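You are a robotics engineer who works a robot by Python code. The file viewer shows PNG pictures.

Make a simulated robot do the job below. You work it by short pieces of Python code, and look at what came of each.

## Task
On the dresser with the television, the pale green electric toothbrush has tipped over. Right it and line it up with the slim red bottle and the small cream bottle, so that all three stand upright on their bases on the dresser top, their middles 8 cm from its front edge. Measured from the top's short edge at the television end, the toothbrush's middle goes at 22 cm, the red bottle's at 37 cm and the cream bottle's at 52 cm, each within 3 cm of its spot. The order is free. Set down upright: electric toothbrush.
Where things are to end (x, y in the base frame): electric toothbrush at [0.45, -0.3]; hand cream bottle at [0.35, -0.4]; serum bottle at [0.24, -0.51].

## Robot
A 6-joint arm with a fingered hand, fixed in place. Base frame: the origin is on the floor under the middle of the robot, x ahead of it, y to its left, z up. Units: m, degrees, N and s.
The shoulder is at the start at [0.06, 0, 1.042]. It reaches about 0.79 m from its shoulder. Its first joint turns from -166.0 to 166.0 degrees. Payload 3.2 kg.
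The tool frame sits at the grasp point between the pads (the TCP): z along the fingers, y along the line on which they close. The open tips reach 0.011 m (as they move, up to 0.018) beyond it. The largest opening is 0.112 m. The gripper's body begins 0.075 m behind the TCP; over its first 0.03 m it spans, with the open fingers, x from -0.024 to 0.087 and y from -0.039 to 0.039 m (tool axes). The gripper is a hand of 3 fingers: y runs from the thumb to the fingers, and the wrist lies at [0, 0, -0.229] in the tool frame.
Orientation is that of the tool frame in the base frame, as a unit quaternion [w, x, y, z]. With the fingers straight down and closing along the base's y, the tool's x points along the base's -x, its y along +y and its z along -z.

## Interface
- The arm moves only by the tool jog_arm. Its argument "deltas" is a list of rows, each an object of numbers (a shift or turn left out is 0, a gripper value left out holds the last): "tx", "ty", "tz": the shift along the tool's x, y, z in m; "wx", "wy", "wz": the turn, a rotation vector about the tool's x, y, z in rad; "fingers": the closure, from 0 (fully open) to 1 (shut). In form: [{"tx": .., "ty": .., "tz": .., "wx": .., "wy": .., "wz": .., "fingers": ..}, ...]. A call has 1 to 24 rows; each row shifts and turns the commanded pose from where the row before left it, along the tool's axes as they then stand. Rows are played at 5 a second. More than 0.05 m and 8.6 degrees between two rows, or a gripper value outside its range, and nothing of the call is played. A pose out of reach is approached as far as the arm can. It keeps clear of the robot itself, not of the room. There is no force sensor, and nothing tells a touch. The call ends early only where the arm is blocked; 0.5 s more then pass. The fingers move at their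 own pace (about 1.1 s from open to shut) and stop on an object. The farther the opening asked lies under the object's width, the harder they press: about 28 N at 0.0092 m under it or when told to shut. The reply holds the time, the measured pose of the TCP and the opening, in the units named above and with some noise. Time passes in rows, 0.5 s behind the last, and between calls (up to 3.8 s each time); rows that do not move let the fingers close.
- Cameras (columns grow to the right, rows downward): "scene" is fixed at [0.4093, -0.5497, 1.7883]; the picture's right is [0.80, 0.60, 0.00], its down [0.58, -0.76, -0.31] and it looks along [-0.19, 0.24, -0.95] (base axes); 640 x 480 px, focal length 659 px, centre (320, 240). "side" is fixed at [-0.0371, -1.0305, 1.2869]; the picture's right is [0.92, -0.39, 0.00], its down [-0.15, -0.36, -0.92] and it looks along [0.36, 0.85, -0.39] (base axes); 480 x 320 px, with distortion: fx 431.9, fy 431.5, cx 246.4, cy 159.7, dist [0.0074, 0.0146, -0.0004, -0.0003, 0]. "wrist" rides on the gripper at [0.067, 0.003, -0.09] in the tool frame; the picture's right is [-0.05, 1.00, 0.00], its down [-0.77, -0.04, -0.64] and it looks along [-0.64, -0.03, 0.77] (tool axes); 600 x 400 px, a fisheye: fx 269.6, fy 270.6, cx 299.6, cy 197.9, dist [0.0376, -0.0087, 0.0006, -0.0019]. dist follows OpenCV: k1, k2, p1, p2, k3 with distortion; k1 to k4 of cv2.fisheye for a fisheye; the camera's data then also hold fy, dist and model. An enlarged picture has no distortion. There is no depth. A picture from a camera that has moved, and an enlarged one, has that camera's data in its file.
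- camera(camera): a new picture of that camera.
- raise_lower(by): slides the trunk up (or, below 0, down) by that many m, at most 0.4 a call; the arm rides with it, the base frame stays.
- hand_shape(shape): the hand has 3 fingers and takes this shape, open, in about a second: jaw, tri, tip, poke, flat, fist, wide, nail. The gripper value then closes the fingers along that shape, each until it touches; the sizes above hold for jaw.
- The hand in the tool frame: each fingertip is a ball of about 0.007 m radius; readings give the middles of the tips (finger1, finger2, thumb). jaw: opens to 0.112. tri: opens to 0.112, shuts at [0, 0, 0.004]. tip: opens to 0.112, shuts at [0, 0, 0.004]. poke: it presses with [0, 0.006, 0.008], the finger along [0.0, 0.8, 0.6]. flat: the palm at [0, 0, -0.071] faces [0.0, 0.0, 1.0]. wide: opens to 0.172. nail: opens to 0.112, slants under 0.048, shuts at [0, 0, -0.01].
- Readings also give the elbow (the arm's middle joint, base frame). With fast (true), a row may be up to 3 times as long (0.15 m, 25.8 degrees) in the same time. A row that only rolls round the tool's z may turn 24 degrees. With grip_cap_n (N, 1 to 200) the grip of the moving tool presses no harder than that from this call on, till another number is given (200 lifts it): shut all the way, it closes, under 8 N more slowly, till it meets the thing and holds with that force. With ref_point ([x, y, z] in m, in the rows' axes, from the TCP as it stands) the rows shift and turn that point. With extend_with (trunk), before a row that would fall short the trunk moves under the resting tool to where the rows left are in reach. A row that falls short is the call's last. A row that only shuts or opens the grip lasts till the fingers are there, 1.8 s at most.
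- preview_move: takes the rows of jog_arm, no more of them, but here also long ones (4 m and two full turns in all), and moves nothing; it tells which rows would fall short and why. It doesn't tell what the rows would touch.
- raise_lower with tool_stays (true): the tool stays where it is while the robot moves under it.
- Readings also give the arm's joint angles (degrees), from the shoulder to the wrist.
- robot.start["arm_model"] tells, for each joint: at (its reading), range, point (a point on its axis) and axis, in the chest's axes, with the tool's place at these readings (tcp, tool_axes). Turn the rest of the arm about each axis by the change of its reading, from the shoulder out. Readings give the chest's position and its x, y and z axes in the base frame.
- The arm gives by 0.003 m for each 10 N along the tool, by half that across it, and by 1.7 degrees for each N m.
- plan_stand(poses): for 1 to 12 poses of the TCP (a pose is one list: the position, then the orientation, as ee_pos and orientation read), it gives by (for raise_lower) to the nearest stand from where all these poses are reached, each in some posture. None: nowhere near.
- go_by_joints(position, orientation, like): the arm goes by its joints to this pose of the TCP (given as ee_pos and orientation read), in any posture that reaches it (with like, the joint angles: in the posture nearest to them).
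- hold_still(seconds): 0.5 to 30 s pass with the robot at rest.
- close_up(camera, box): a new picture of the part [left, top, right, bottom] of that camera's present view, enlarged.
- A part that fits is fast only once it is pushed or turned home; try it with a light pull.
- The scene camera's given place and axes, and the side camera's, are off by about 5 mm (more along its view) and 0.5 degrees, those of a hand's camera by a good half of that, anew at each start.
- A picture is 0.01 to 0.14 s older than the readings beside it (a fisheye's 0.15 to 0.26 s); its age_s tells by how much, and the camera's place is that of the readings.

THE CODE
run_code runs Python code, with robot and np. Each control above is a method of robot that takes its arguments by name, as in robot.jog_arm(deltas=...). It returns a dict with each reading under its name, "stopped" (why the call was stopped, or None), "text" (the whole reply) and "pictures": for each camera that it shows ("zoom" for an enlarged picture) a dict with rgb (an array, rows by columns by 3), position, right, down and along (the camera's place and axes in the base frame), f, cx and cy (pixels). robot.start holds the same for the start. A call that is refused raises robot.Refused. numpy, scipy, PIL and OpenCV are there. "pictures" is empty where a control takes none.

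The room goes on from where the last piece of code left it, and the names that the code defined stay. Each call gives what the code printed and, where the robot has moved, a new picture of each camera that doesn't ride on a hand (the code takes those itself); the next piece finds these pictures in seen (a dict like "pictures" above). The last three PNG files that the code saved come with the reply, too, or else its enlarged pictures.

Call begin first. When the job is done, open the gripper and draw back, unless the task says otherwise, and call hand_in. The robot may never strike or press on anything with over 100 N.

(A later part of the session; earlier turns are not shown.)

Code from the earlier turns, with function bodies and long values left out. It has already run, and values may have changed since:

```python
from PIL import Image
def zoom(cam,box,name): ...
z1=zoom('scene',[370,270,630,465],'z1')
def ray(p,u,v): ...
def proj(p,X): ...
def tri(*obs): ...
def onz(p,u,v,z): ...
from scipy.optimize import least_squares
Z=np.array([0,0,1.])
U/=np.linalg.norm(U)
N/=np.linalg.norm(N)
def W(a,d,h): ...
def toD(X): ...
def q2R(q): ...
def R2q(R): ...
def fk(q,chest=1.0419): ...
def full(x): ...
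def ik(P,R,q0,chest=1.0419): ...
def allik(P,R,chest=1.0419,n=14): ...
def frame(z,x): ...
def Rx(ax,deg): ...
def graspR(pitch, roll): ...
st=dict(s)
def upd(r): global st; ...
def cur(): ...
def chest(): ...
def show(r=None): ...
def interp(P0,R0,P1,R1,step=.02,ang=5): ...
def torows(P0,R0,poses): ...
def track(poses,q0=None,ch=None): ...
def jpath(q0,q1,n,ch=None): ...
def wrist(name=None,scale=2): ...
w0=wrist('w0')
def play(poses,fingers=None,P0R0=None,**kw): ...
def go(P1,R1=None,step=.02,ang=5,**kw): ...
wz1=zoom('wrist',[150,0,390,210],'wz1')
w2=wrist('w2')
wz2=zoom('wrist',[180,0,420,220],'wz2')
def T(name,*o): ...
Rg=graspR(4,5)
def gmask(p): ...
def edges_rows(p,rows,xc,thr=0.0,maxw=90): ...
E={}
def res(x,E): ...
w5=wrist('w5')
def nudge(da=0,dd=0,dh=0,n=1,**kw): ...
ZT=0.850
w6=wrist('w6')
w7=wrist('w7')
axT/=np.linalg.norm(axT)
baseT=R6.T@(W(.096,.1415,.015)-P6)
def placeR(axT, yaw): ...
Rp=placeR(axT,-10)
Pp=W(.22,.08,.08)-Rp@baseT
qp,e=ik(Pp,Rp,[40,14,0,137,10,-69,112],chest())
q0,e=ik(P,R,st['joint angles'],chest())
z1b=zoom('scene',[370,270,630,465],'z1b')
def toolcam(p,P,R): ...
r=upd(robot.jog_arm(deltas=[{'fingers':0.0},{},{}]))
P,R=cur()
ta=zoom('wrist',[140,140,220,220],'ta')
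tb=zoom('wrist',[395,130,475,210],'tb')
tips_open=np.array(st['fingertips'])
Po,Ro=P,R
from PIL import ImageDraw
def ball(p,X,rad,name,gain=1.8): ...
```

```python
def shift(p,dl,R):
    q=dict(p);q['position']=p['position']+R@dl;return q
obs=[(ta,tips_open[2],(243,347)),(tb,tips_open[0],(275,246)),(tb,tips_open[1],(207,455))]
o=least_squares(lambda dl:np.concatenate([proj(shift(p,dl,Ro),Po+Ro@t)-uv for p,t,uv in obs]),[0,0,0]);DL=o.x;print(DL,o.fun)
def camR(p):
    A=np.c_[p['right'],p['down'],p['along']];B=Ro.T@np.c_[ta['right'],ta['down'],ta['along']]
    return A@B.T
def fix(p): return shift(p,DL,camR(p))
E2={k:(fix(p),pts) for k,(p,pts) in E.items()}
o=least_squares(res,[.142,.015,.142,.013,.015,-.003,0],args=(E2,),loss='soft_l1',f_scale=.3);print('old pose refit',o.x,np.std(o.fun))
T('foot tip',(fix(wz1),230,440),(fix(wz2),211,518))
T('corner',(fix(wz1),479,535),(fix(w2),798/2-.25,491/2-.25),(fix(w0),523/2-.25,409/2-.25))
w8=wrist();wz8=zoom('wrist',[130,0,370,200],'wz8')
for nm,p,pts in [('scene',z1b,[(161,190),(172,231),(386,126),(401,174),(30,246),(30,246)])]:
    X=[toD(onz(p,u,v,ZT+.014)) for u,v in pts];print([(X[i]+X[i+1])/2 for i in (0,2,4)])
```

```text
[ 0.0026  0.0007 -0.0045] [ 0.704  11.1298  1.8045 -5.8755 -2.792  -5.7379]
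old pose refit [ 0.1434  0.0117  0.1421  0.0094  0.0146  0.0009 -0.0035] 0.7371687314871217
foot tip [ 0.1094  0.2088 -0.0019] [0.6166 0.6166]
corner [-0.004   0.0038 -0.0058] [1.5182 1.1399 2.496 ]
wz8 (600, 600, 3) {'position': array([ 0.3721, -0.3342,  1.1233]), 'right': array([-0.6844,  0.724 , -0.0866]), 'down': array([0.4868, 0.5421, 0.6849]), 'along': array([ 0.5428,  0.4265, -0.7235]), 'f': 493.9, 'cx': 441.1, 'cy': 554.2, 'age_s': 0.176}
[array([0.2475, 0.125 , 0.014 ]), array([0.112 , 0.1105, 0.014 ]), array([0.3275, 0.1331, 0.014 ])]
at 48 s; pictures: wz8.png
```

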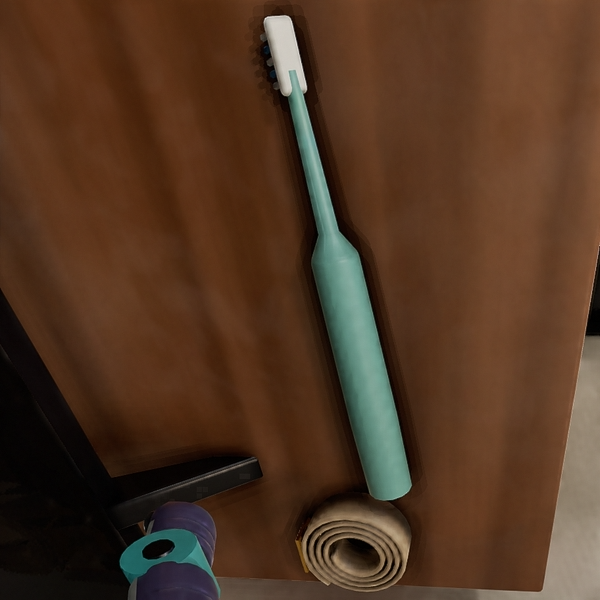

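```python
for nm,p,pts in [('wrist',fix(wz8),[(312,262),(359,252),(369,490),(411,483)])]:
    X=[toD(onz(p,u,v,ZT+.012)) for u,v in pts];print([(X[i]+X[i+1])/2 for i in (0,2)])
tbdir=U*np.cos(np.radians(6))+N*np.sin(np.radians(6))
Rg=frame(-Z,tbdir)
print(ik(W(.182,.12,.012),Rg,st['joint angles'],chest()),ik(W(.182,.12,.06),Rg,st['joint angles'],chest()))
r=upd(robot.jog_arm(deltas=[{'fingers':0.5}]))
r=go(W(.182,.12,.055),Rg,step=.015,ang=3)
upd(robot.hold_still(seconds=.5));show()
w9=wrist('w9');wz9=zoom('wrist',[180,0,420,240],'wz9')
```

```text
[array([0.2467, 0.1258, 0.012 ]), array([0.1125, 0.1145, 0.012 ])]
(array([  33.8574,   62.5534,    0.    ,   47.4665, -156.1441,  -82.9429,
         28.2212]), np.float64(1.0826986178800542e-10)) (array([  33.8577,   59.8123,    0.    ,   42.5374, -152.293 ,  -92.779 ,
         32.0746]), np.float64(1.0041108511837083e-09))
err mm [-0.2422  1.5122  1.    ] deg 0.31
t 52.1 stopped None D [0.1818 0.1215 0.056 ] z [ 0.0031 -0.0032 -1.    ] x [0.9948 0.1014 0.0027] w 0.0562 q [33.9, 60.6, 0.0, 41.6, -152.2, -93.2, 32.4] chest 1.0421
t 52.6 stopped None D [0.1816 0.1219 0.056 ] z [ 0.0038 -0.0014 -1.    ] x [0.9948 0.1014 0.0036] w 0.0562 q [33.9, 60.6, 0.0, 41.6, -152.2, -93.2, 32.4] chest 1.0421
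wz9 (600, 600, 3) {'position': array([ 0.4599, -0.3516,  0.9952]), 'right': array([-0.7546,  0.6561,  0.0031]), 'down': array([0.5084, 0.5816, 0.635 ]), 'along': array([ 0.4149,  0.4808, -0.7725]), 'f': 519.5, 'cx': 298.6, 'cy': 503.0, 'age_s': 0.206}
at 53 s; pictures: scene, side, w9.png, wz9.png
```

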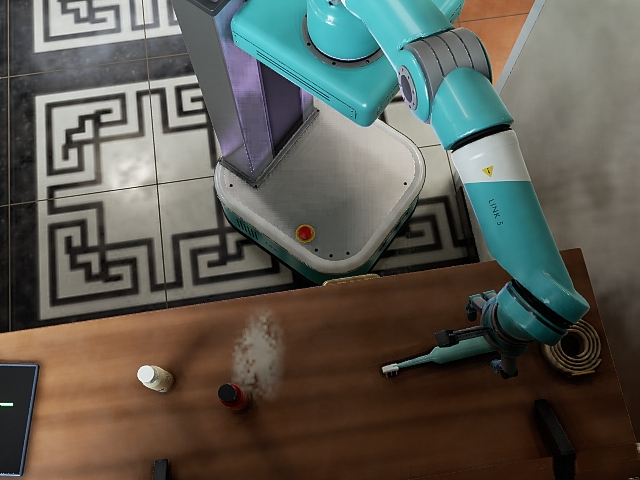

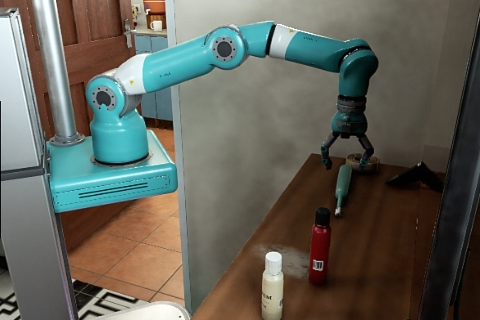

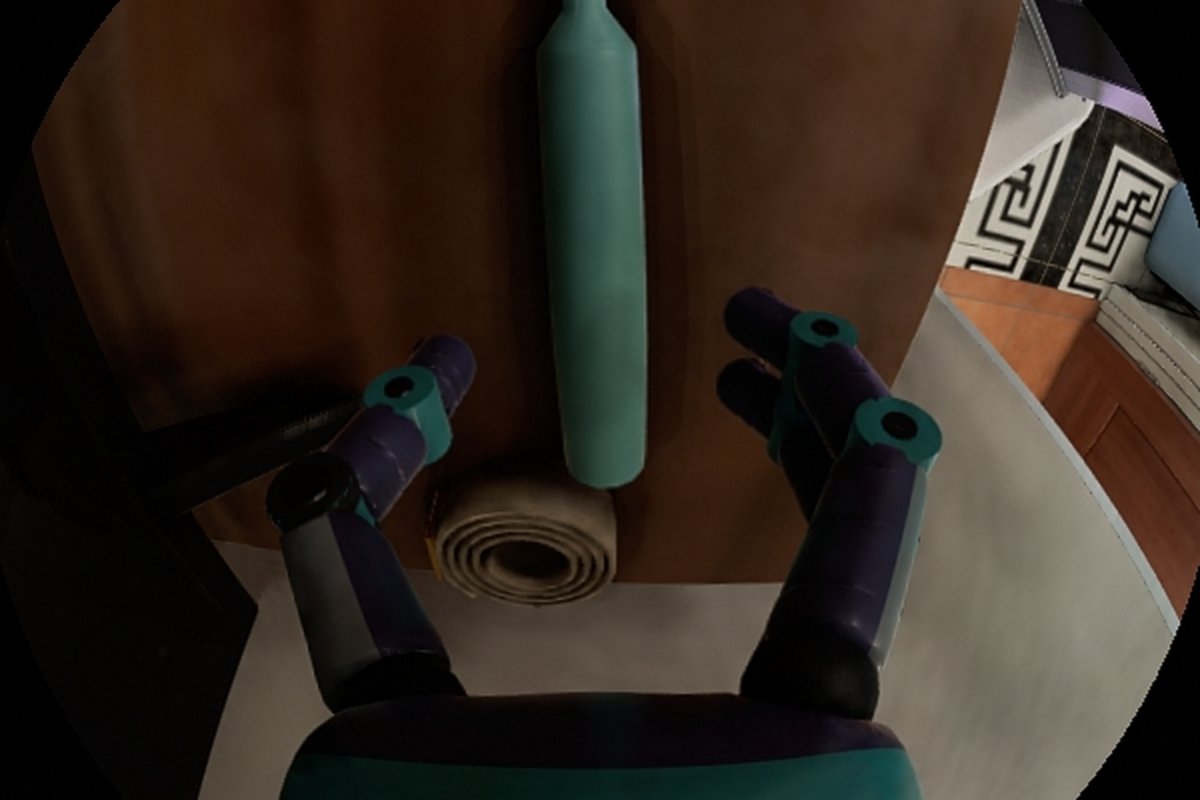

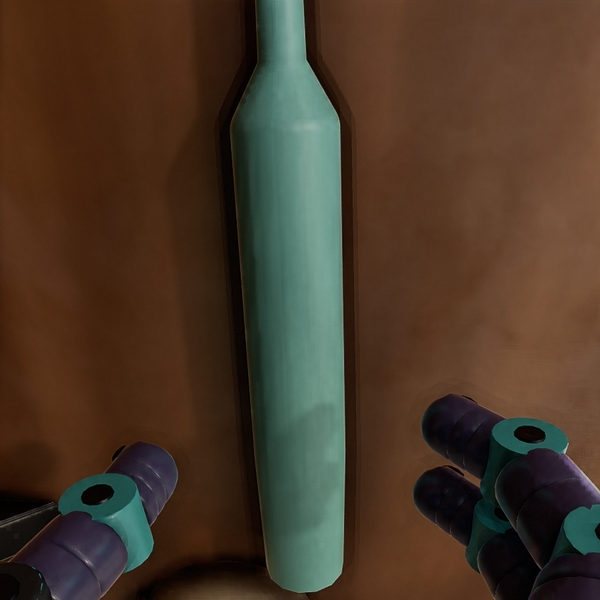

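```python
for nm,p,pts in [('wrist',fix(wz9),[(231,125),(340,120),(266,565),(343,563)])]:
    X=[toD(onz(p,u,v,ZT+.012)) for u,v in pts];print([(X[i]+X[i+1])/2 for i in (0,2)])
nudge(dd=-.0005,dh=-.038,n=8)
upd(robot.hold_still(seconds=.5));show()
h0=toD(st['ee_pos'])[2];hc=h0
for i in range(6):
    nudge(dh=-.0015);upd(robot.hold_still(seconds=.5));hc-=.0015
    hm=toD(st['ee_pos'])[2];print('cmd',round(hc,4),'meas',round(hm,4),st['fingertips'])
    if hm-hc>.0013: break
```

```text
[array([0.2462, 0.1269, 0.012 ]), array([0.1113, 0.1142, 0.012 ])]
t 54.5 stopped None D [0.1817 0.1195 0.0186] z [ 0.0031 -0.0032 -1.    ] x [0.9948 0.1014 0.0027] w 0.0562 q [33.8, 62.1, 0.0, 46.9, -155.7, -84.4, 29.1] chest 1.0421
t 55.0 stopped None D [0.1817 0.1194 0.0187] z [ 0.0038 -0.0014 -1.    ] x [0.9948 0.1014 0.0036] w 0.0562 q [33.7, 62.1, 0.0, 46.9, -155.7, -84.4, 29.1] chest 1.0421
t 55.5 stopped None D [0.1811 0.1199 0.0167] z [ 0.0038 -0.0014 -1.    ] x [0.9948 0.1014 0.0036] w 0.0562 q [33.7, 62.3, 0.0, 47.0, -155.8, -84.1, 28.9] chest 1.0421
cmd 0.0172 meas 0.0167 [[0.0104, 0.0352, 0.0044], [-0.0095, 0.0343, 0.0039], [0.0001, -0.0362, 0.0038]]
t 56.6 stopped None D [0.1819 0.1189 0.014 ] z [ 0.0031 -0.0032 -1.    ] x [0.9948 0.1014 0.0027] w 0.0562 q [33.7, 62.4, 0.0, 47.1, -155.9, -83.8, 28.8] chest 1.0421
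cmd 0.0157 meas 0.014 [[0.0104, 0.0352, 0.0044], [-0.0095, 0.0343, 0.0039], [0.0001, -0.0362, 0.0038]]
t 57.6 stopped None D [0.1823 0.1188 0.0142] z [ 0.0031 -0.0032 -1.    ] x [0.9948 0.1014 0.0027] w 0.0562 q [33.7, 62.4, 0.0, 47.2, -156.0, -83.6, 28.8] chest 1.0421
cmd 0.0142 meas 0.0143 [[0.0104, 0.0352, 0.0044], [-0.0095, 0.0343, 0.0039], [0.0001, -0.0362, 0.0038]]
t 58.6 stopped None D [0.1815 0.1202 0.0118] z [ 0.0031 -0.0032 -1.    ] x [0.9948 0.1014 0.0027] w 0.0562 q [33.7, 62.6, 0.0, 47.3, -156.1, -83.3, 28.6] chest 1.0421
cmd 0.0127 meas 0.0118 [[0.0104, 0.0352, 0.0044], [-0.0095, 0.0343, 0.0039], [0.0001, -0.0362, 0.0038]]
t 59.8 stopped None D [0.1816 0.12   0.0115] z [ 0.0031 -0.0032 -1.    ] x [0.9948 0.1014 0.0027] w 0.0557 q [33.8, 62.7, 0.0, 47.2, -156.0, -83.5, 28.7] chest 1.0422
cmd 0.0112 meas 0.0117 [[0.0099, 0.0351, 0.0036], [-0.0095, 0.0343, 0.0039], [0.0001, -0.0362, 0.0038]]
t 60.8 stopped None D [0.1816 0.12   0.0115] z [ 0.0043 -0.0058 -1.    ] x [0.9948 0.1014 0.0037] w 0.0559 q [33.8, 62.8, 0.0, 47.1, -156.0, -83.6, 28.7] chest 1.0421
cmd 0.0097 meas 0.0116 [[0.0099, 0.0351, 0.0036], [-0.0108, 0.0348, 0.0046], [0.0001, -0.0362, 0.0038]]
at 61 s; pictures: scene, side
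```

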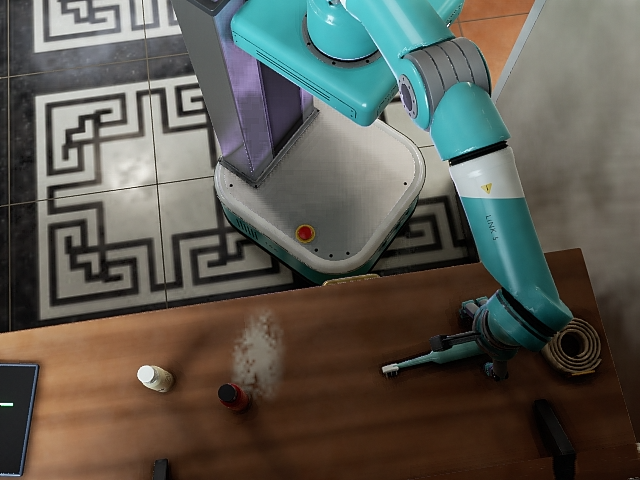

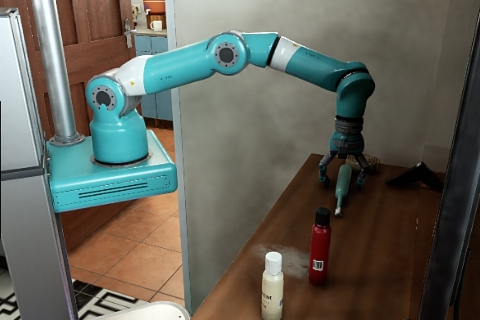

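```python
nudge(dh=.0032);upd(robot.hold_still(seconds=.5));show()
w10=wrist()
r=upd(robot.jog_arm(deltas=[{'fingers':0.65}]));show();print(r['fingertips'])
r=upd(robot.jog_arm(deltas=[{'fingers':1.0},{},{}],grip_cap_n=15));show();print(r['fingertips'])
def angw(p,rows=(45,60,90,120,240,255),xc=296):
    pts=edges_rows(p,rows,lambda v:xc);out=[]
    for i in range(0,len(pts)-1,2):
        d1=ray(p,*pts[i])[1];d2=ray(p,*pts[i+1])[1]
        out.append(np.degrees(np.arccos(d1@d2)))
    return np.round(out,2)
print('before',angw(w10))
for i in range(3):
    upd(robot.hold_still(seconds=1));w11=wrist('w11');print(st['gripper_width'],st['fingertips'],angw(w11))
sz11=zoom('side',[300,130,390,220],'sz11')
```

```text
t 61.8 stopped None D [0.1817 0.1201 0.0117] z [-0.0021 -0.0056 -1.    ] x [ 0.9948  0.1014 -0.0026] w 0.0562 q [33.8, 62.7, 0.0, 47.1, -155.9, -83.6, 28.7] chest 1.042
t 62.3 stopped None D [0.1817 0.1202 0.0118] z [ 0.0005 -0.0044 -1.    ] x [0.9948 0.1014 0.0001] w 0.0564 q [33.8, 62.6, 0.0, 47.3, -156.1, -83.3, 28.6] chest 1.0421
t 63.6 stopped None D [0.1807 0.1186 0.0119] z [ 0.0005 -0.0044 -1.    ] x [0.9948 0.1014 0.0001] w 0.0362 q [33.7, 62.6, 0.0, 47.2, -156.1, -83.4, 28.8] chest 1.0421
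[[0.0095, 0.0239, 0.0043], [-0.0102, 0.0236, 0.0052], [-0.0005, -0.0245, 0.0029]]
t 65.0 stopped None D [0.1807 0.1186 0.0115] z [ 0.0005 -0.0044 -1.    ] x [0.9948 0.1014 0.0001] w 0.022 q [33.7, 62.7, 0.0, 47.2, -156.1, -83.4, 28.7] chest 1.0421
[[0.0102, 0.0169, 0.0045], [-0.0104, 0.0171, 0.0045], [-0.0005, -0.0171, 0.0025]]
before [14.37 14.34 14.28 14.34 11.65 10.96]
0.022 [[0.0102, 0.0169, 0.0045], [-0.0104, 0.0171, 0.0045], [-0.0005, -0.0171, 0.0025]] [14.37 14.37 14.37 14.38 11.82 11.07]
0.022 [[0.0102, 0.0169, 0.0045], [-0.0104, 0.0171, 0.0045], [-0.0005, -0.0171, 0.0025]] [14.42 14.4  14.48 14.44 11.87 11.1 ]
0.022 [[0.0102, 0.0169, 0.0045], [-0.0104, 0.0171, 0.0045], [-0.0005, -0.0171, 0.0025]] [14.42 14.33 14.41 14.41 11.84 11.07]
sz11 (320, 480, 3) {'position': array([-0.0371, -1.0305,  1.2869]), 'right': array([ 0.9216, -0.3881,  0.    ]), 'down': array([-0.1509, -0.3584, -0.9213]), 'along': array([ 0.3576,  0.8491, -0.3889]), 'f': 1534.2, 'cx': -110.3, 'cy': 105.6, 'age_s': 0.034}
at 68 s; pictures: scene, side, w11.png, sz11.png
```

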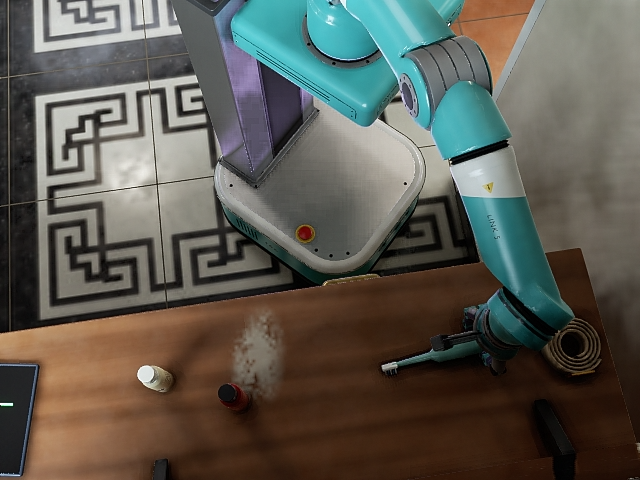

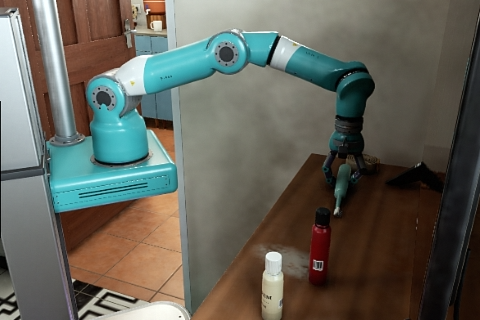

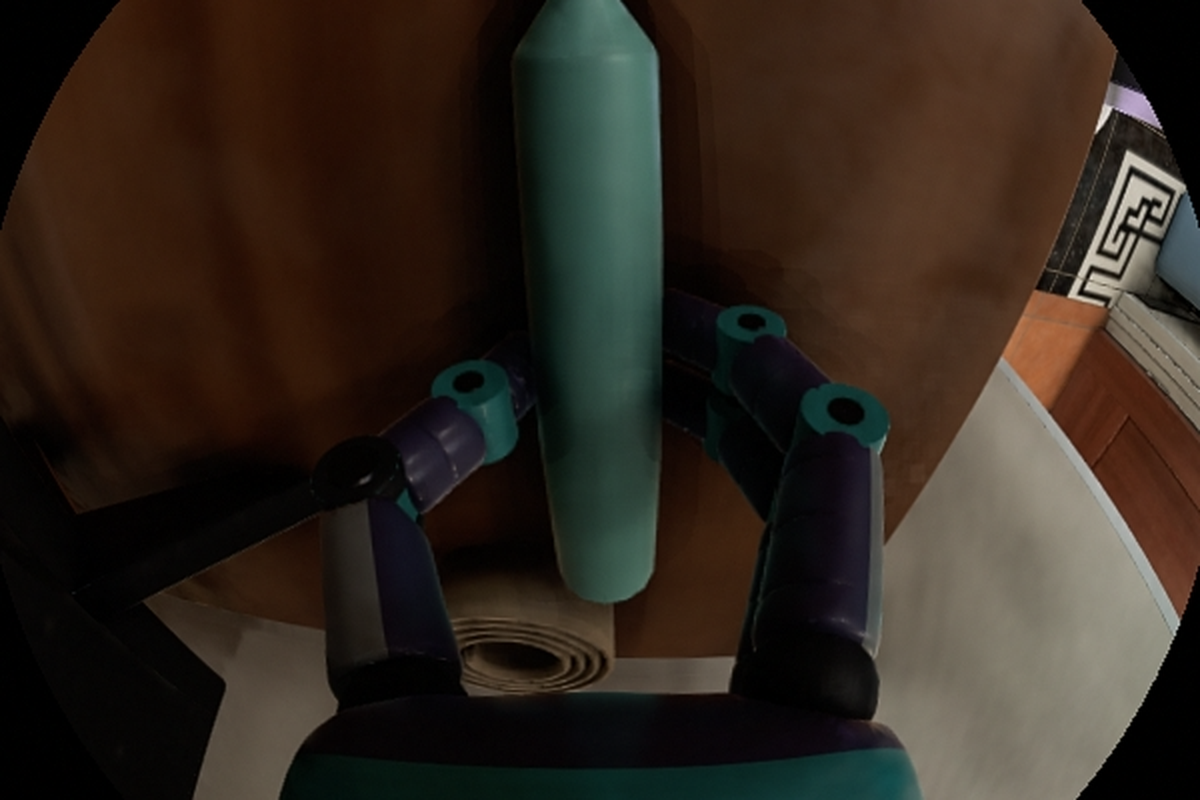

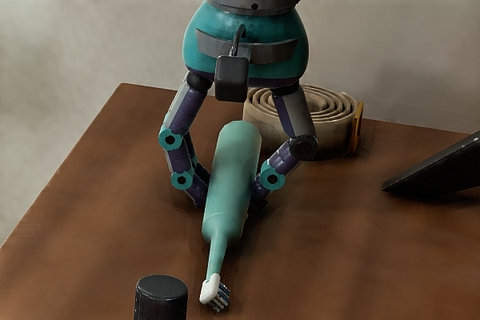

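```python
P11,R11=cur()
nudge(dh=.007,n=3)
for i in range(5):
    upd(robot.hold_still(seconds=2));w12=wrist('w12');print(st['t'],st['gripper_width'],st['fingertips'],angw(w12))
sz12=zoom('side',[300,130,390,220],'sz12')
```

```text
t 69.0 stopped None D [0.1815 0.1195 0.0189] z [ 0.0005 -0.0044 -1.    ] x [0.9948 0.1014 0.0001] w 0.022 q [33.8, 62.1, 0.0, 46.6, -155.6, -84.7, 29.2] chest 1.0421
71.0 0.0221 [[0.0103, 0.0155, 0.0035], [-0.0104, 0.0171, 0.0045], [-0.0005, -0.0171, 0.0025]] [14.33 14.42 14.51 14.36 11.72 11.07]
73.0 0.0221 [[0.0103, 0.0155, 0.0035], [-0.0104, 0.0171, 0.0045], [-0.0005, -0.0171, 0.0025]] [14.38 14.5  14.53 14.33 11.69 11.01]
75.0 0.0221 [[0.0103, 0.0155, 0.0035], [-0.0104, 0.0171, 0.0045], [-0.0005, -0.0171, 0.0025]] [14.4  14.44 14.49 14.36 11.69 10.99]
77.0 0.0221 [[0.0103, 0.0155, 0.0035], [-0.0104, 0.0171, 0.0045], [-0.0005, -0.0171, 0.0025]] [14.34 14.47 14.37 14.34 11.7  11.01]
79.0 0.0221 [[0.0103, 0.0155, 0.0035], [-0.0104, 0.0171, 0.0045], [-0.0005, -0.0171, 0.0025]] [14.34 14.46 14.51 14.39 11.75 11.03]
sz12 (320, 480, 3) {'position': array([-0.0371, -1.0305,  1.2869]), 'right': array([ 0.9216, -0.3881,  0.    ]), 'down': array([-0.1509, -0.3584, -0.9213]), 'along': array([ 0.3576,  0.8491, -0.3889]), 'f': 1534.2, 'cx': -110.3, 'cy': 105.6, 'age_s': 0.045}
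at 79 s; pictures: scene, side, w12.png, sz12.png
```

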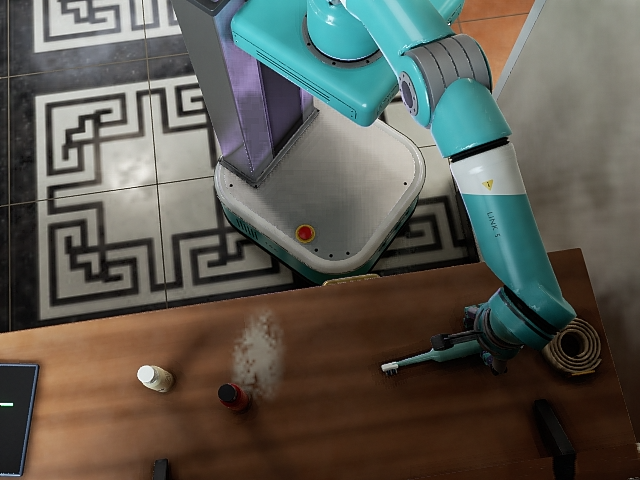

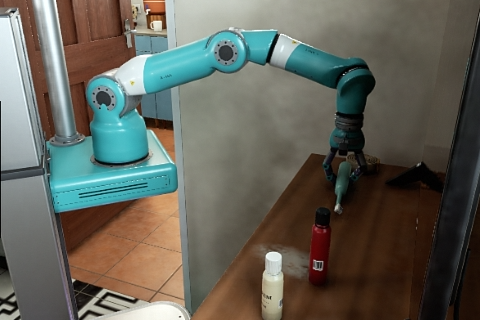

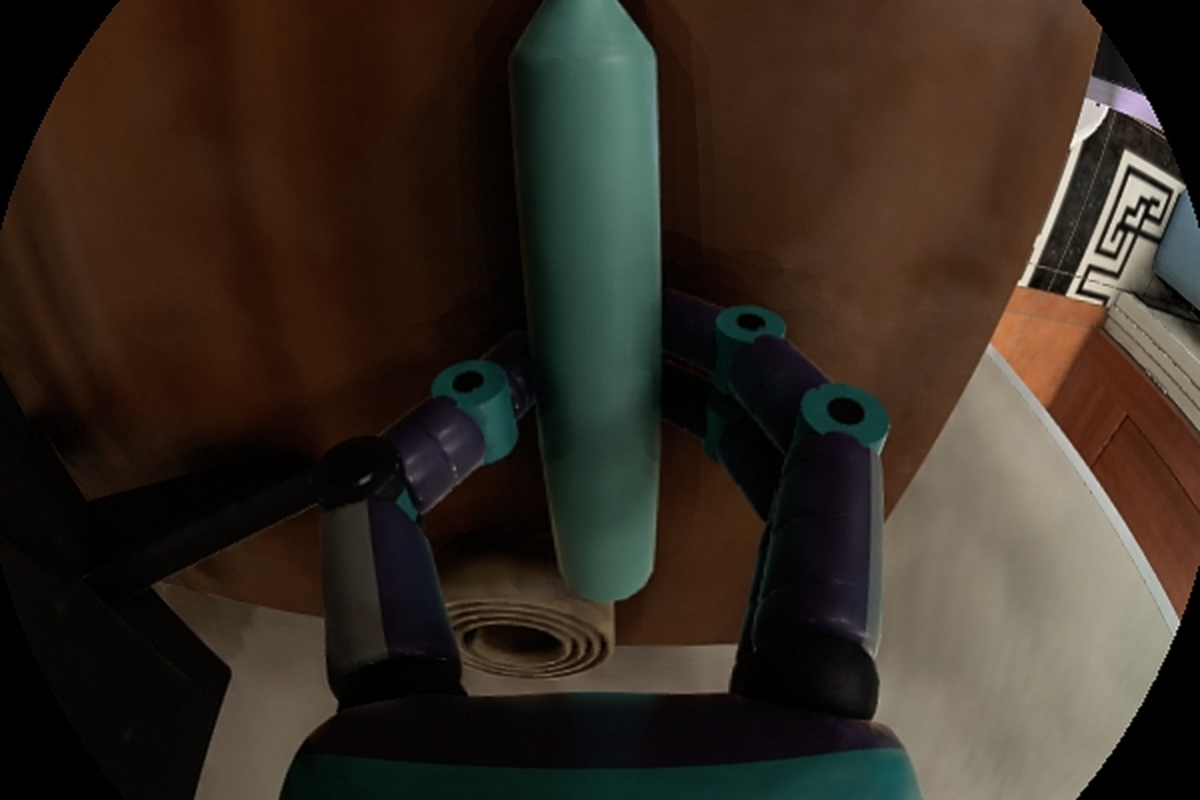

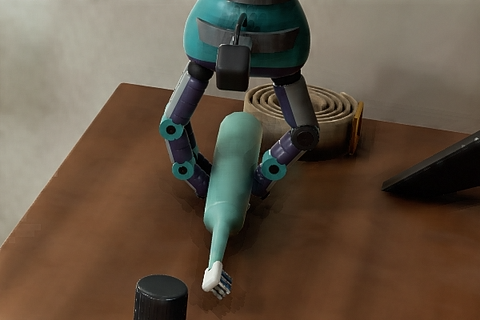

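```python
axT=R11.T@(tbdir-0.015*Z); axT/=np.linalg.norm(axT)
baseT=R11.T@(W(.1115,.1125,.015)-P11)
print(axT,baseT)
Rp=placeR(axT,-10)
PA=W(.24,.085,.075); PB=W(.22,.08,.06)-Rp@baseT
P,R=cur()
p1=interp(P,R,W(.19,.115,.06),Rg,.007)+interp(W(.19,.115,.06),Rg,PA,Rg,.008)
p2=interp(PA,Rg,PB,Rp,.01,3)
tr=track(p1+p2)
for (Pq,Rq),(q,e) in list(zip(p1+p2,tr))[::3]+[((p1+p2)[-1],tr[-1])]:
    print(q.round(),round(e,4),'base',toD(Pq+Rq@baseT),'head',toD(Pq+Rq@(baseT+axT*.222)),'wrist',toD(Pq-Rq[:,2]*.229))
print(len(p1),len(p2))
rows=torows(P,R,[(PA,Rg)]+p2[3::4]+[p2[-1]])
print(robot.preview_move(deltas=rows)['text'])
```

```text
[ 0.9999 -0.0032  0.015 ] [-0.0694 -0.0008 -0.0034]
[  34.   62.    0.   47. -155.  -85.   29.] 0.0 base [0.1137 0.1127 0.0281] head [0.3345 0.136  0.0248] wrist [0.1827 0.1198 0.2537]
[  34.   59.    0.   47. -154.  -87.   30.] 0.0 base [0.1173 0.1106 0.0457] head [0.338  0.1342 0.0424] wrist [0.1863 0.1174 0.2713]
[  35.   57.    0.   47. -154.  -90.   30.] 0.0 base [0.1209 0.1086 0.0634] head [0.3416 0.1325 0.0601] wrist [0.19  0.115 0.289]
[  36.   53.    0.   55. -155.  -85.   26.] 0.0 base [0.1397 0.0973 0.069 ] head [0.3604 0.1212 0.0657] wrist [0.2087 0.1038 0.2946]
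[  38.   49.    0.   62. -156.  -82.   23.] 0.0 base [0.1584 0.0861 0.0747] head [0.3791 0.11   0.0713] wrist [0.2275 0.0925 0.3003]
[  39.   45.    0.   69. -160.  -76.   20.] 0.0 base [0.1706 0.0763 0.0777] head [0.3905 0.107  0.0809] wrist [0.2338 0.0771 0.3051]
[  38.   42.    0.   73. -164.  -70.   14.] 0.014 base [0.1704 0.0701 0.0753] head [0.3856 0.1193 0.0992] wrist [0.2168 0.0525 0.306 ]
[  39.   39.    0.   77. -164.  -64.    4.] 0.0356 base [0.1712 0.0646 0.0724] head [0.3785 0.1296 0.1183] wrist [0.2025 0.0271 0.3033]
[  41.   33.    0.   89. -164.  -47.  -13.] 0.0535 base [0.173  0.0602 0.0692] head [0.3693 0.1378 0.1379] wrist [0.1912 0.0015 0.2971]
[  42.   26.    0.  108. -164.  -17.  -38.] 0.0613 base [0.1757 0.0568 0.066 ] head [0.3584 0.1437 0.1575] wrist [ 0.183  -0.0236  0.2878]
[  29.   27.    0.  108.  -71.   29. -153.] 0.0 base [0.1792 0.0545 0.0628] head [0.3457 0.147  0.1768] wrist [ 0.1782 -0.0477  0.2755]
[  27.   26.    0.  115.  -98.   29. -129.] 0.0 base [0.1833 0.0535 0.0599] head [0.3318 0.1476 0.1954] wrist [ 0.1769 -0.0702  0.2608]
[  27.   26.    0.  121. -125.   34. -111.] 0.0 base [0.188  0.0536 0.0574] head [0.3168 0.1457 0.213 ] wrist [ 0.179  -0.0905  0.244 ]
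[  27.   26.    0.  126. -145.   43. -101.] 0.0 base [0.1931 0.055  0.0554] head [0.3011 0.1411 0.2292] wrist [ 0.1845 -0.1081  0.2258]
[  28.   28.    0.  130. -161.   55.  -98.] 0.0 base [0.1984 0.0576 0.0542] head [0.285  0.1341 0.2438] wrist [ 0.1932 -0.1226  0.2065]
[  26.   29.    0.  131. -164.   62. -103.] 0.0156 base [0.2038 0.0612 0.0539] head [0.269  0.1247 0.2563] wrist [ 0.2048 -0.1337  0.1869]
[  24.   30.    0.  131. -164.   68. -110.] 0.0355 base [0.209  0.0659 0.0545] head [0.2533 0.1132 0.2668] wrist [ 0.2191 -0.1411  0.1675]
[  22.   31.    0.  131. -164.   72. -116.] 0.0564 base [0.214  0.0714 0.0561] head [0.2383 0.1    0.2749] wrist [ 0.2356 -0.1445  0.1488]
[  20.   31.    0.  131. -164.   75. -122.] 0.078 base [0.2186 0.0778 0.0588] head [0.2244 0.0852 0.2806] wrist [ 0.254  -0.144   0.1314]
[  20.   31.    0.  131. -164.   76. -124.] 0.0853 base [0.22 0.08 0.06] head [0.22  0.08  0.282] wrist [ 0.2604 -0.143   0.126 ]
15 41
would fall short: row 2, 3, 4, 5, 6, 7, 8, 9, 10, 11, 12 (row 2: joint 4 at its end (1 is at the shoulder); short by 0.002 m and 5.0 degrees; another posture of the arm reaches the last pose; with extend_with the robot looks for a place from which the rows are in reach)
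fingertips at the last pose, as now bent (base frame): [[0.445, -0.315, 0.99], [0.445, -0.315, 0.97], [0.463, -0.287, 0.98]]
at 79 s; pictures: scene, side
```

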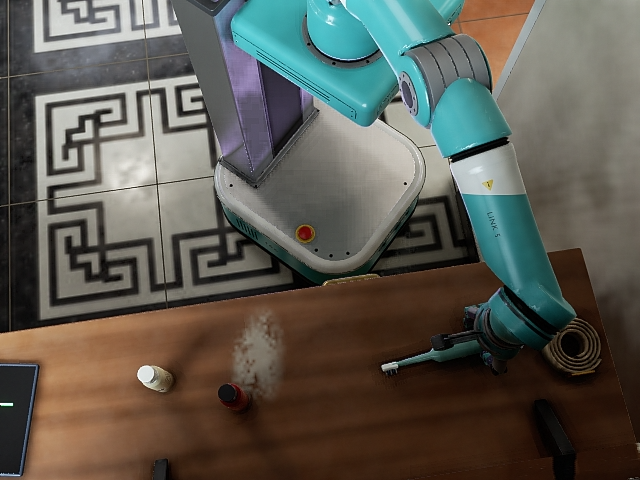

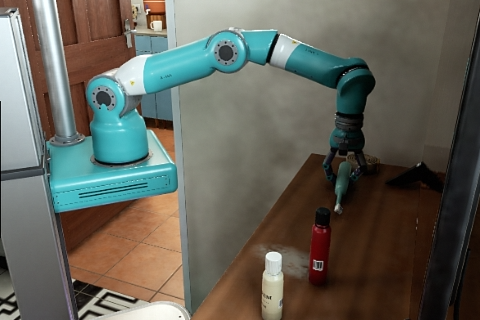

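```python
qA,e=ik(PA,Rg,[38,49,0,62,-156,-82,23],chest())
qB,e2=ik(PB,Rp,[40,33,0,138,20,-94,120],chest());print(qA,e,qB,e2)
def design(qA,qB,PA,PB,n=48,bump6=38,bump7=0):
    out=[];x=qA[[0,1,3]].copy()
    for i in range(1,n+1):
        s_=i/n;q=qA+(qB-qA)*s_;b=np.sin(np.pi*s_)
        q[5]+=bump6*b;q[6]+=bump7*b
        Pt=PA+(PB-PA)*s_+U*.0*b
        def f(x):
            qq=q.copy();qq[[0,1,3]]=x;return fk(qq,chest())[0]-Pt
        x=least_squares(f,x).x;q[[0,1,3]]=x
        Pq,Rq,_=fk(q,chest());out.append((Pq,Rq,q.copy()))
    return out
for b7 in (0,15):
    pp=design(qA,qB,PA,PB,bump7=b7);print(b7)
    for Pq,Rq,q in pp[3::4]: print(q.round(),'base',toD(Pq+Rq@baseT),'head',toD(Pq+Rq@(baseT+axT*.222)),'wrist',toD(Pq-Rq[:,2]*.229),'cam',toD(Pq+Rq@[.09,0,-.09]))
```

```text
[  39.7675   46.5839    0.       65.5473 -157.1202  -80.2874   21.3334] 9.515127510689665e-11 [  40.2981   42.7077    0.      136.2099   29.0709 -109.1959  125.4511] 6.359806036696366e-10
0
[  47.   43.    0.   73. -142.  -73.   30.] base [0.1774 0.1093 0.102 ] head [0.3758 0.0336 0.0373] wrist [0.3006 0.0699 0.2994] cam [0.3435 0.0479 0.141 ]
[  52.   41.    0.   82. -126.  -66.   39.] base [0.201  0.1341 0.1171] head [ 0.3213 -0.0234  0.0171] wrist [0.344  0.0453 0.2826] cam [0.3281 0.0049 0.1228]
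[  56.   38.    0.   92. -111.  -61.   47.] base [0.2327 0.1466 0.1194] head [ 0.2476 -0.0537  0.0249] wrist [0.3679 0.0161 0.2623] cam [ 0.2939 -0.0242  0.1197]
[ 58.  36.   0. 101. -95. -57.  56.] base [0.2618 0.1451 0.1107] head [ 0.1783 -0.0534  0.057 ] wrist [ 0.3761 -0.0127  0.2439] cam [ 0.2563 -0.035   0.1317]
[ 59.  35.   0. 108. -80. -56.  65.] base [0.2811 0.133  0.0961] head [ 0.1298 -0.0294  0.1028] wrist [ 0.3744 -0.0386  0.2285] cam [ 0.2273 -0.0307  0.1528]
[ 59.  34.   0. 115. -64. -57.  73.] base [0.2879 0.1157 0.0803] head [0.1082 0.0066 0.1515] wrist [ 0.3672 -0.0613  0.2147] cam [ 0.212  -0.0182  0.1762]
[ 58.  33.   0. 121. -49. -60.  82.] base [0.2835 0.0984 0.0668] head [0.1112 0.0433 0.1954] wrist [ 0.3563 -0.0815  0.2012] cam [ 0.2098 -0.0044  0.1967]
[ 56.  33.   0. 126. -33. -67.  91.] base [0.2714 0.0846 0.0578] head [0.1314 0.0724 0.2297] wrist [ 0.3418 -0.0997  0.1873] cam [0.2163 0.0055 0.2114]
[ 53.  34.   0. 131. -17. -75.  99.] base [0.2558 0.0763 0.0537] head [0.1594 0.0898 0.2532] wrist [ 0.3239 -0.1156  0.173 ] cam [0.2259 0.0095 0.2196]
[ 49.  36.   0. 134.  -2. -85. 108.] base [0.2407 0.0736 0.0536] head [0.1864 0.0953 0.2678] wrist [ 0.3033 -0.1285  0.1583] cam [0.2338 0.0075 0.2224]
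[ 45.  39.   0. 136.  14. -97. 117.] base [0.2285 0.0753 0.0561] head [0.2073 0.0909 0.2765] wrist [ 0.2816 -0.1377  0.1428] cam [0.2376 0.0012 0.2214]
[  40.   43.    0.  136.   29. -109.  125.] base [0.22 0.08 0.06] head [0.22  0.08  0.282] wrist [ 0.2604 -0.143   0.126 ] cam [ 0.2368 -0.0074  0.218 ]
15
[  47.   43.    0.   73. -142.  -73.   34.] base [0.1792 0.1136 0.1018] head [0.372  0.024  0.0377] wrist [0.3006 0.0699 0.2994] cam [0.3412 0.0423 0.1413]
[  52.   41.    0.   82. -126.  -66.   46.] base [0.2077 0.1397 0.1146] head [ 0.3069 -0.0361  0.0224] wrist [0.344  0.0453 0.2826] cam [ 0.3195 -0.0026  0.1259]
[  56.   38.    0.   92. -111.  -61.   58.] base [0.2432 0.1491 0.1124] head [ 0.2246 -0.0599  0.04  ] wrist [0.3679 0.0161 0.2623] cam [ 0.2803 -0.0277  0.1287]
[ 58.  36.   0. 101. -95. -57.  69.] base [0.2719 0.1418 0.0991] head [ 0.1559 -0.0468  0.0825] wrist [ 0.3761 -0.0127  0.2439] cam [ 0.2432 -0.0309  0.1467]
[ 59.  35.   0. 108. -80. -56.  79.] base [0.2864 0.1241 0.082 ] head [ 0.1176 -0.0104  0.1339] wrist [ 0.3744 -0.0386  0.2285] cam [ 0.2203 -0.0193  0.1711]
[ 59.  34.   0. 115. -64. -57.  88.] base [0.2865 0.1038 0.0667] head [0.1106 0.0324 0.1818] wrist [ 0.3672 -0.0613  0.2147] cam [ 0.2137 -0.0029  0.194 ]
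[ 58.  33.   0. 121. -49. -60.  97.] base [0.2762 0.0866 0.0562] head [0.1267 0.0691 0.2194] wrist [ 0.3563 -0.0815  0.2012] cam [0.2192 0.0108 0.2107]
[ 56.  33.   0. 126. -33. -67. 104.] base [0.2608 0.0752 0.0511] head [0.1543 0.0932 0.2451] wrist [ 0.3418 -0.0997  0.1873] cam [0.2299 0.0178 0.2203]
[ 53.  34.   0. 131. -17. -75. 110.] base [0.2451 0.0701 0.0505] head [0.1827 0.1036 0.2609] wrist [ 0.3239 -0.1156  0.173 ] cam [0.2397 0.0176 0.224 ]
[ 49.  36.   0. 134.  -2. -85. 116.] base [0.2323 0.0702 0.0526] head [0.2048 0.1027 0.2705] wrist [ 0.3033 -0.1285  0.1583] cam [0.2447 0.0118 0.2238]
[ 45.  39.   0. 136.  14. -97. 121.] base [0.2239 0.074  0.056 ] head [0.2173 0.0937 0.277 ] wrist [ 0.2816 -0.1377  0.1428] cam [0.2435 0.0028 0.2216]
[  40.   43.    0.  136.   29. -109.  125.] base [0.22 0.08 0.06] head [0.22  0.08  0.282] wrist [ 0.2604 -0.143   0.126 ] cam [ 0.2368 -0.0074  0.218 ]
at 79 s; pictures: none, as the robot has not moved
```

```python
def design(qA,qB,PA,PB,n=66,bump6=42,bump7=25,bh=.045):
    out=[];x=qA[[0,1,3]].copy()
    for i in range(1,n+1):
        t_=i/n;s_=t_*.5+.5*(3*t_*t_-2*t_**3);q=qA+(qB-qA)*s_;b=np.sin(np.pi*s_);b2=np.sin(np.pi*s_**.7)
        q[5]+=bump6*b2;q[6]+=bump7*b2
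        Pt=PA+(PB-PA)*s_+Z*bh*b2
        def f(x):
            qq=q.copy();qq[[0,1,3]]=x;return fk(qq,chest())[0]-Pt
        x=least_squares(f,x).x;q[[0,1,3]]=x
        Pq,Rq,_=fk(q,chest());out.append((Pq,Rq,q.copy()))
    return out
pp=design(qA,qB,PA,PB)
for Pq,Rq,q in pp[5::6]: print(q.round(),'base',toD(Pq+Rq@baseT),'head',toD(Pq+Rq@(baseT+axT*.222)),'wrist',toD(Pq-Rq[:,2]*.229))
p2=[(a,b) for a,b,c in pp]
rows=torows(PA,Rg,p2);print('max step',max(np.degrees(np.linalg.norm([r_['wx'],r_['wy'],r_['wz']])) for r_ in rows))
P,R=cur()
print(robot.preview_move(deltas=torows(P,R,[(PA,Rg)]+p2[2::3]))['text'])
r=play(p1)
w13=wrist('w13');print(angw(w13))
```

```text
[  46.   38.    0.   79. -146.  -65.   38.] base [0.1819 0.1179 0.1186] head [0.3677 0.014  0.0556] wrist [0.2896 0.0493 0.3171]
[  50.   32.    0.   90. -132.  -55.   53.] base [0.2159 0.1422 0.146 ] head [ 0.2905 -0.0427  0.0485] wrist [0.3229 0.0171 0.3151]
[  54.   28.    0.   99. -115.  -49.   67.] base [0.2569 0.1457 0.1527] head [ 0.195  -0.0537  0.077 ] wrist [ 0.3432 -0.0125  0.3052]
[ 56.  27.   0. 106. -95. -48.  81.] base [0.2848 0.131  0.1393] head [ 0.1264 -0.0245  0.1368] wrist [ 0.3554 -0.0374  0.2888]
[ 58.  26.   0. 113. -75. -52.  92.] base [0.2902 0.1092 0.1162] head [0.1062 0.0213 0.2041] wrist [ 0.3621 -0.0597  0.2645]
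[ 58.  28.   0. 120. -53. -60. 101.] base [0.2771 0.0899 0.0946] head [0.1265 0.0621 0.2553] wrist [ 0.36   -0.0819  0.2337]
[ 57.  30.   0. 127. -33. -70. 108.] base [0.2568 0.0781 0.0802] head [0.163  0.0867 0.2812] wrist [ 0.3458 -0.1032  0.2023]
[ 53.  33.   0. 132. -13. -82. 114.] base [0.2392 0.074  0.072 ] head [0.1942 0.0949 0.2884] wrist [ 0.3229 -0.1207  0.1759]
[ 48.  37.   0. 135.   4. -93. 119.] base [0.2279 0.0746 0.0667] head [0.2122 0.0927 0.2874] wrist [ 0.298  -0.1327  0.155 ]
[  44.   40.    0.  136.   18. -102.  123.] base [0.2222 0.0773 0.0627] head [0.2192 0.0863 0.2845] wrist [ 0.2763 -0.1397  0.1384]
[  40.   43.    0.  136.   29. -109.  125.] base [0.22 0.08 0.06] head [0.22  0.08  0.282] wrist [ 0.2604 -0.143   0.126 ]
max step 8.226115717890275
every row is in reach
fingertips at the last pose, as now bent (base frame): [[0.444, -0.315, 0.99], [0.445, -0.315, 0.97], [0.462, -0.287, 0.98]]
err mm [ 1.0168 -0.2833  1.6   ] deg 0.37
t 82.4 stopped None D [0.241  0.0847 0.0766] z [ 0.0012 -0.0026 -1.    ] x [0.9951 0.0987 0.0009] w 0.0221 q [39.8, 46.5, 0.0, 65.5, -157.1, -80.6, 21.6] chest 1.0421
[14.47 14.48 14.41 14.26 11.69 10.94]
at 82 s; pictures: scene, side, w13.png
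```

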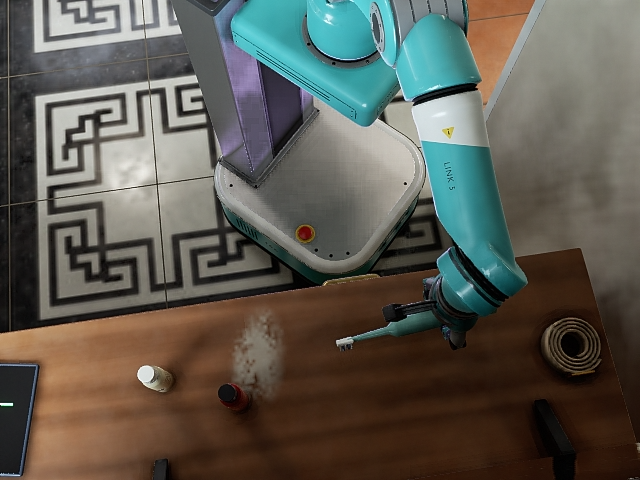

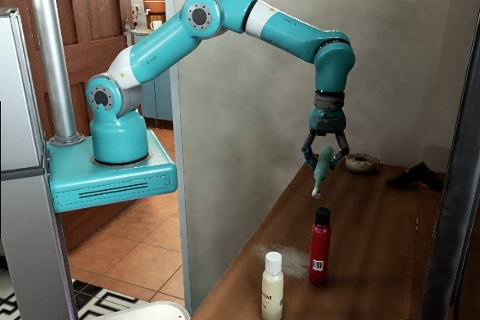

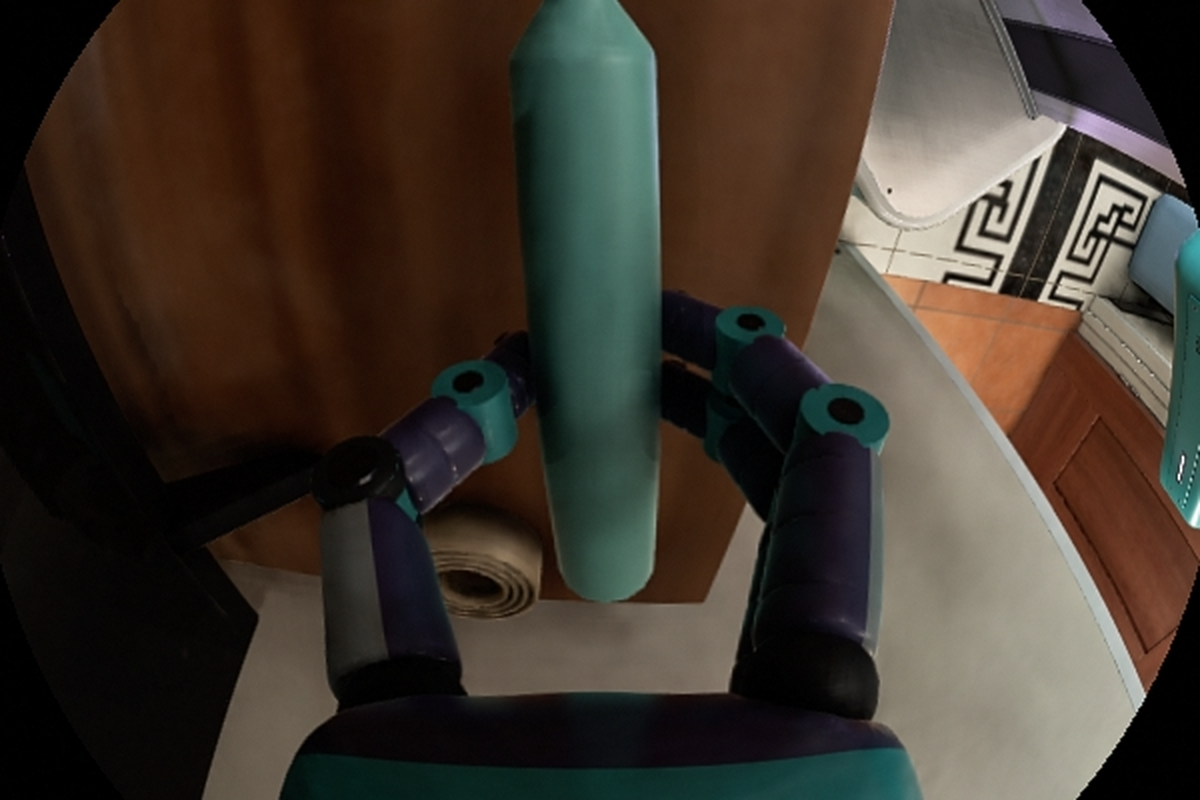

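```python
fine=[];last=(PA,Rg)
for Pq,Rq in p2:
    fine+=interp(last[0],last[1],Pq,Rq,.008,3.6);last=(Pq,Rq)
print(len(fine))
last=(PA,Rg)
for i in range(0,len(fine),24):
    part=fine[i:i+24];r=play(part,P0R0=last);last=part[-1]
    wq=wrist();print(angw(wq))
    if r['stopped'] or abs(r['gripper_width']-.0221)>.002: break
upd(robot.hold_still(seconds=.5));show()
w14=wrist('w14')
```

```text
106
err mm [ 0.3152  0.8548 -0.0454] deg 0.12
t 87.7 stopped None D [0.2378 0.0855 0.1123] z [-0.3644  0.2844 -0.8867] x [ 0.3899 -0.8181 -0.4227] w 0.0214 q [49.9, 32.6, 0.0, 88.9, -133.3, -55.4, 51.3] chest 1.0421
[14.84 14.87 14.88 14.68 13.22 12.26]
err mm [-0.7896  0.0645  0.8225] deg 0.3
t 92.7 stopped None D [0.2329 0.0843 0.1379] z [-0.5292  0.5229 -0.6682] x [-0.6797 -0.7326 -0.0351] w 0.0214 q [55.8, 26.5, 0.0, 105.8, -97.0, -48.1, 79.5] chest 1.0421
[14.87 14.99 15.41 14.82 12.46 11.73]
err mm [ 0.0787 -0.2495  1.2195] deg 0.43
t 97.8 stopped None D [0.2295 0.0834 0.1457] z [-0.5752  0.7167 -0.3943] x [-0.684  -0.157   0.7124] w 0.0209 q [58.4, 27.6, 0.0, 119.9, -54.9, -59.5, 100.3] chest 1.0421
[15.88 15.5  15.61 14.8  11.79 11.07]
err mm [ 0.1926 -0.501   0.1681] deg 0.25
t 103.1 stopped None D [0.2229 0.0823 0.1344] z [-0.2922  0.9544 -0.0619] x [-0.038   0.0531  0.9979] w 0.0209 q [46.8, 37.8, 0.0, 135.9, 9.4, -96.5, 120.2] chest 1.0421
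[16.94 16.11 16.35 21.13 11.71 11.04]
err mm [-0.5072 -0.9758  1.499 ] deg 0.32
t 105.3 stopped None D [0.2201 0.0815 0.1309] z [-0.1752  0.9844  0.0185] x [ 0.0103 -0.017   0.9998] w 0.0211 q [40.2, 42.6, 0.0, 136.4, 29.3, -109.7, 125.9] chest 1.0421
[20.53 19.95 19.25 15.99 11.84 11.07]
t 105.8 stopped None D [0.2201 0.0815 0.131 ] z [-0.1739  0.9846  0.0189] x [ 0.009  -0.0176  0.9998] w 0.0211 q [40.2, 42.6, 0.0, 136.4, 29.4, -109.7, 125.9] chest 1.0421
at 106 s; pictures: scene, side, w14.png
```

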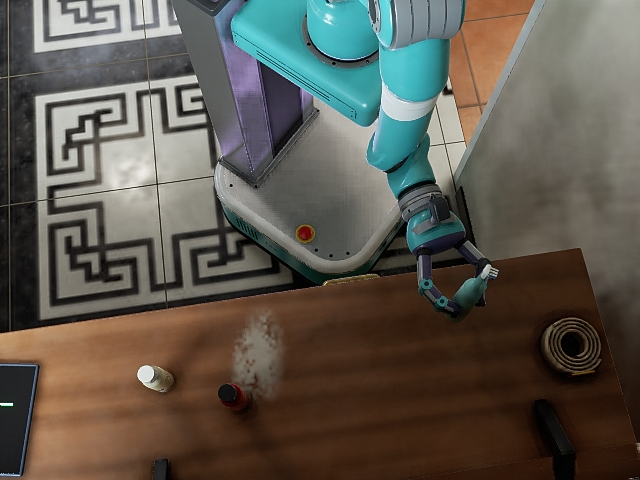

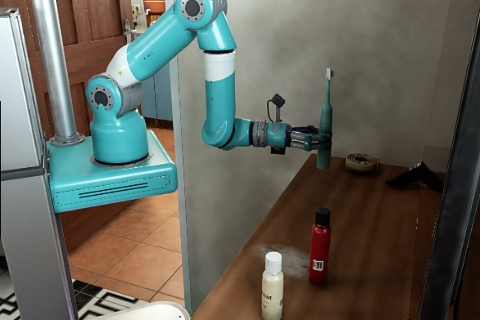

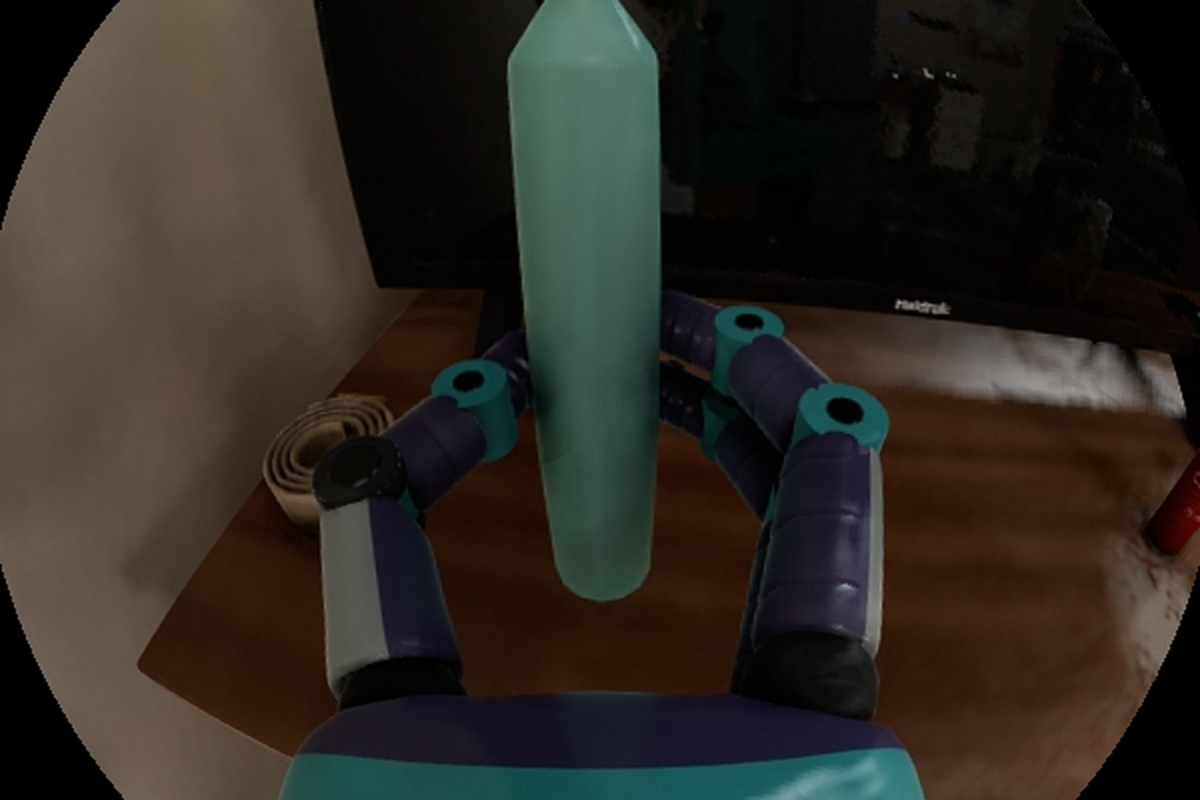

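```python
sa=zoom('side',[250,60,410,180],'sa')
sb=zoom('scene',[430,245,530,335],'sb')
P,R=cur()
for nm,p in (('sa',sa),('sb',sb)):
    im=Image.fromarray(np.clip(p['rgb']*1.5,0,255).astype('uint8'));sc=2
    im=im.resize((im.width*sc,im.height*sc),Image.LANCZOS);d=ImageDraw.Draw(im)
    b=P+R@baseT
    for hh in (0,.135,.222):
        u,v=(proj(p,b+Z*hh)+.5)*sc;d.ellipse([u-2,v-2,u+2,v+2],fill=(255,0,0));print(nm,hh,proj(p,b+Z*hh))
    im.save(nm+'.png')
```

```text
sa (320, 480, 3) {'position': array([-0.0371, -1.0305,  1.2869]), 'right': array([ 0.9216, -0.3881,  0.    ]), 'down': array([-0.1509, -0.3584, -0.9213]), 'along': array([ 0.3576,  0.8491, -0.3889]), 'f': 1151.0, 'cx': 17.3, 'cy': 265.7, 'age_s': 0.047}
sb (480, 640, 3) {'position': array([ 0.4093, -0.5497,  1.7883]), 'right': array([0.7962, 0.605 , 0.    ]), 'down': array([ 0.576, -0.758, -0.306]), 'along': array([-0.1851,  0.2436, -0.952 ]), 'f': 3516.8, 'cx': -533.3, 'cy': -26.7, 'age_s': 0.032}
sa 0 [216.7137 277.0067]
sa 0.135 [228.4676 116.955 ]
sa 0.222 [236.8055   3.4184]
sb 0 [199.143  366.3576]
sb 0.135 [322.9391 241.7334]
sb 0.222 [427.6033 136.3691]
at 106 s; pictures: sa.png, sb.png
```

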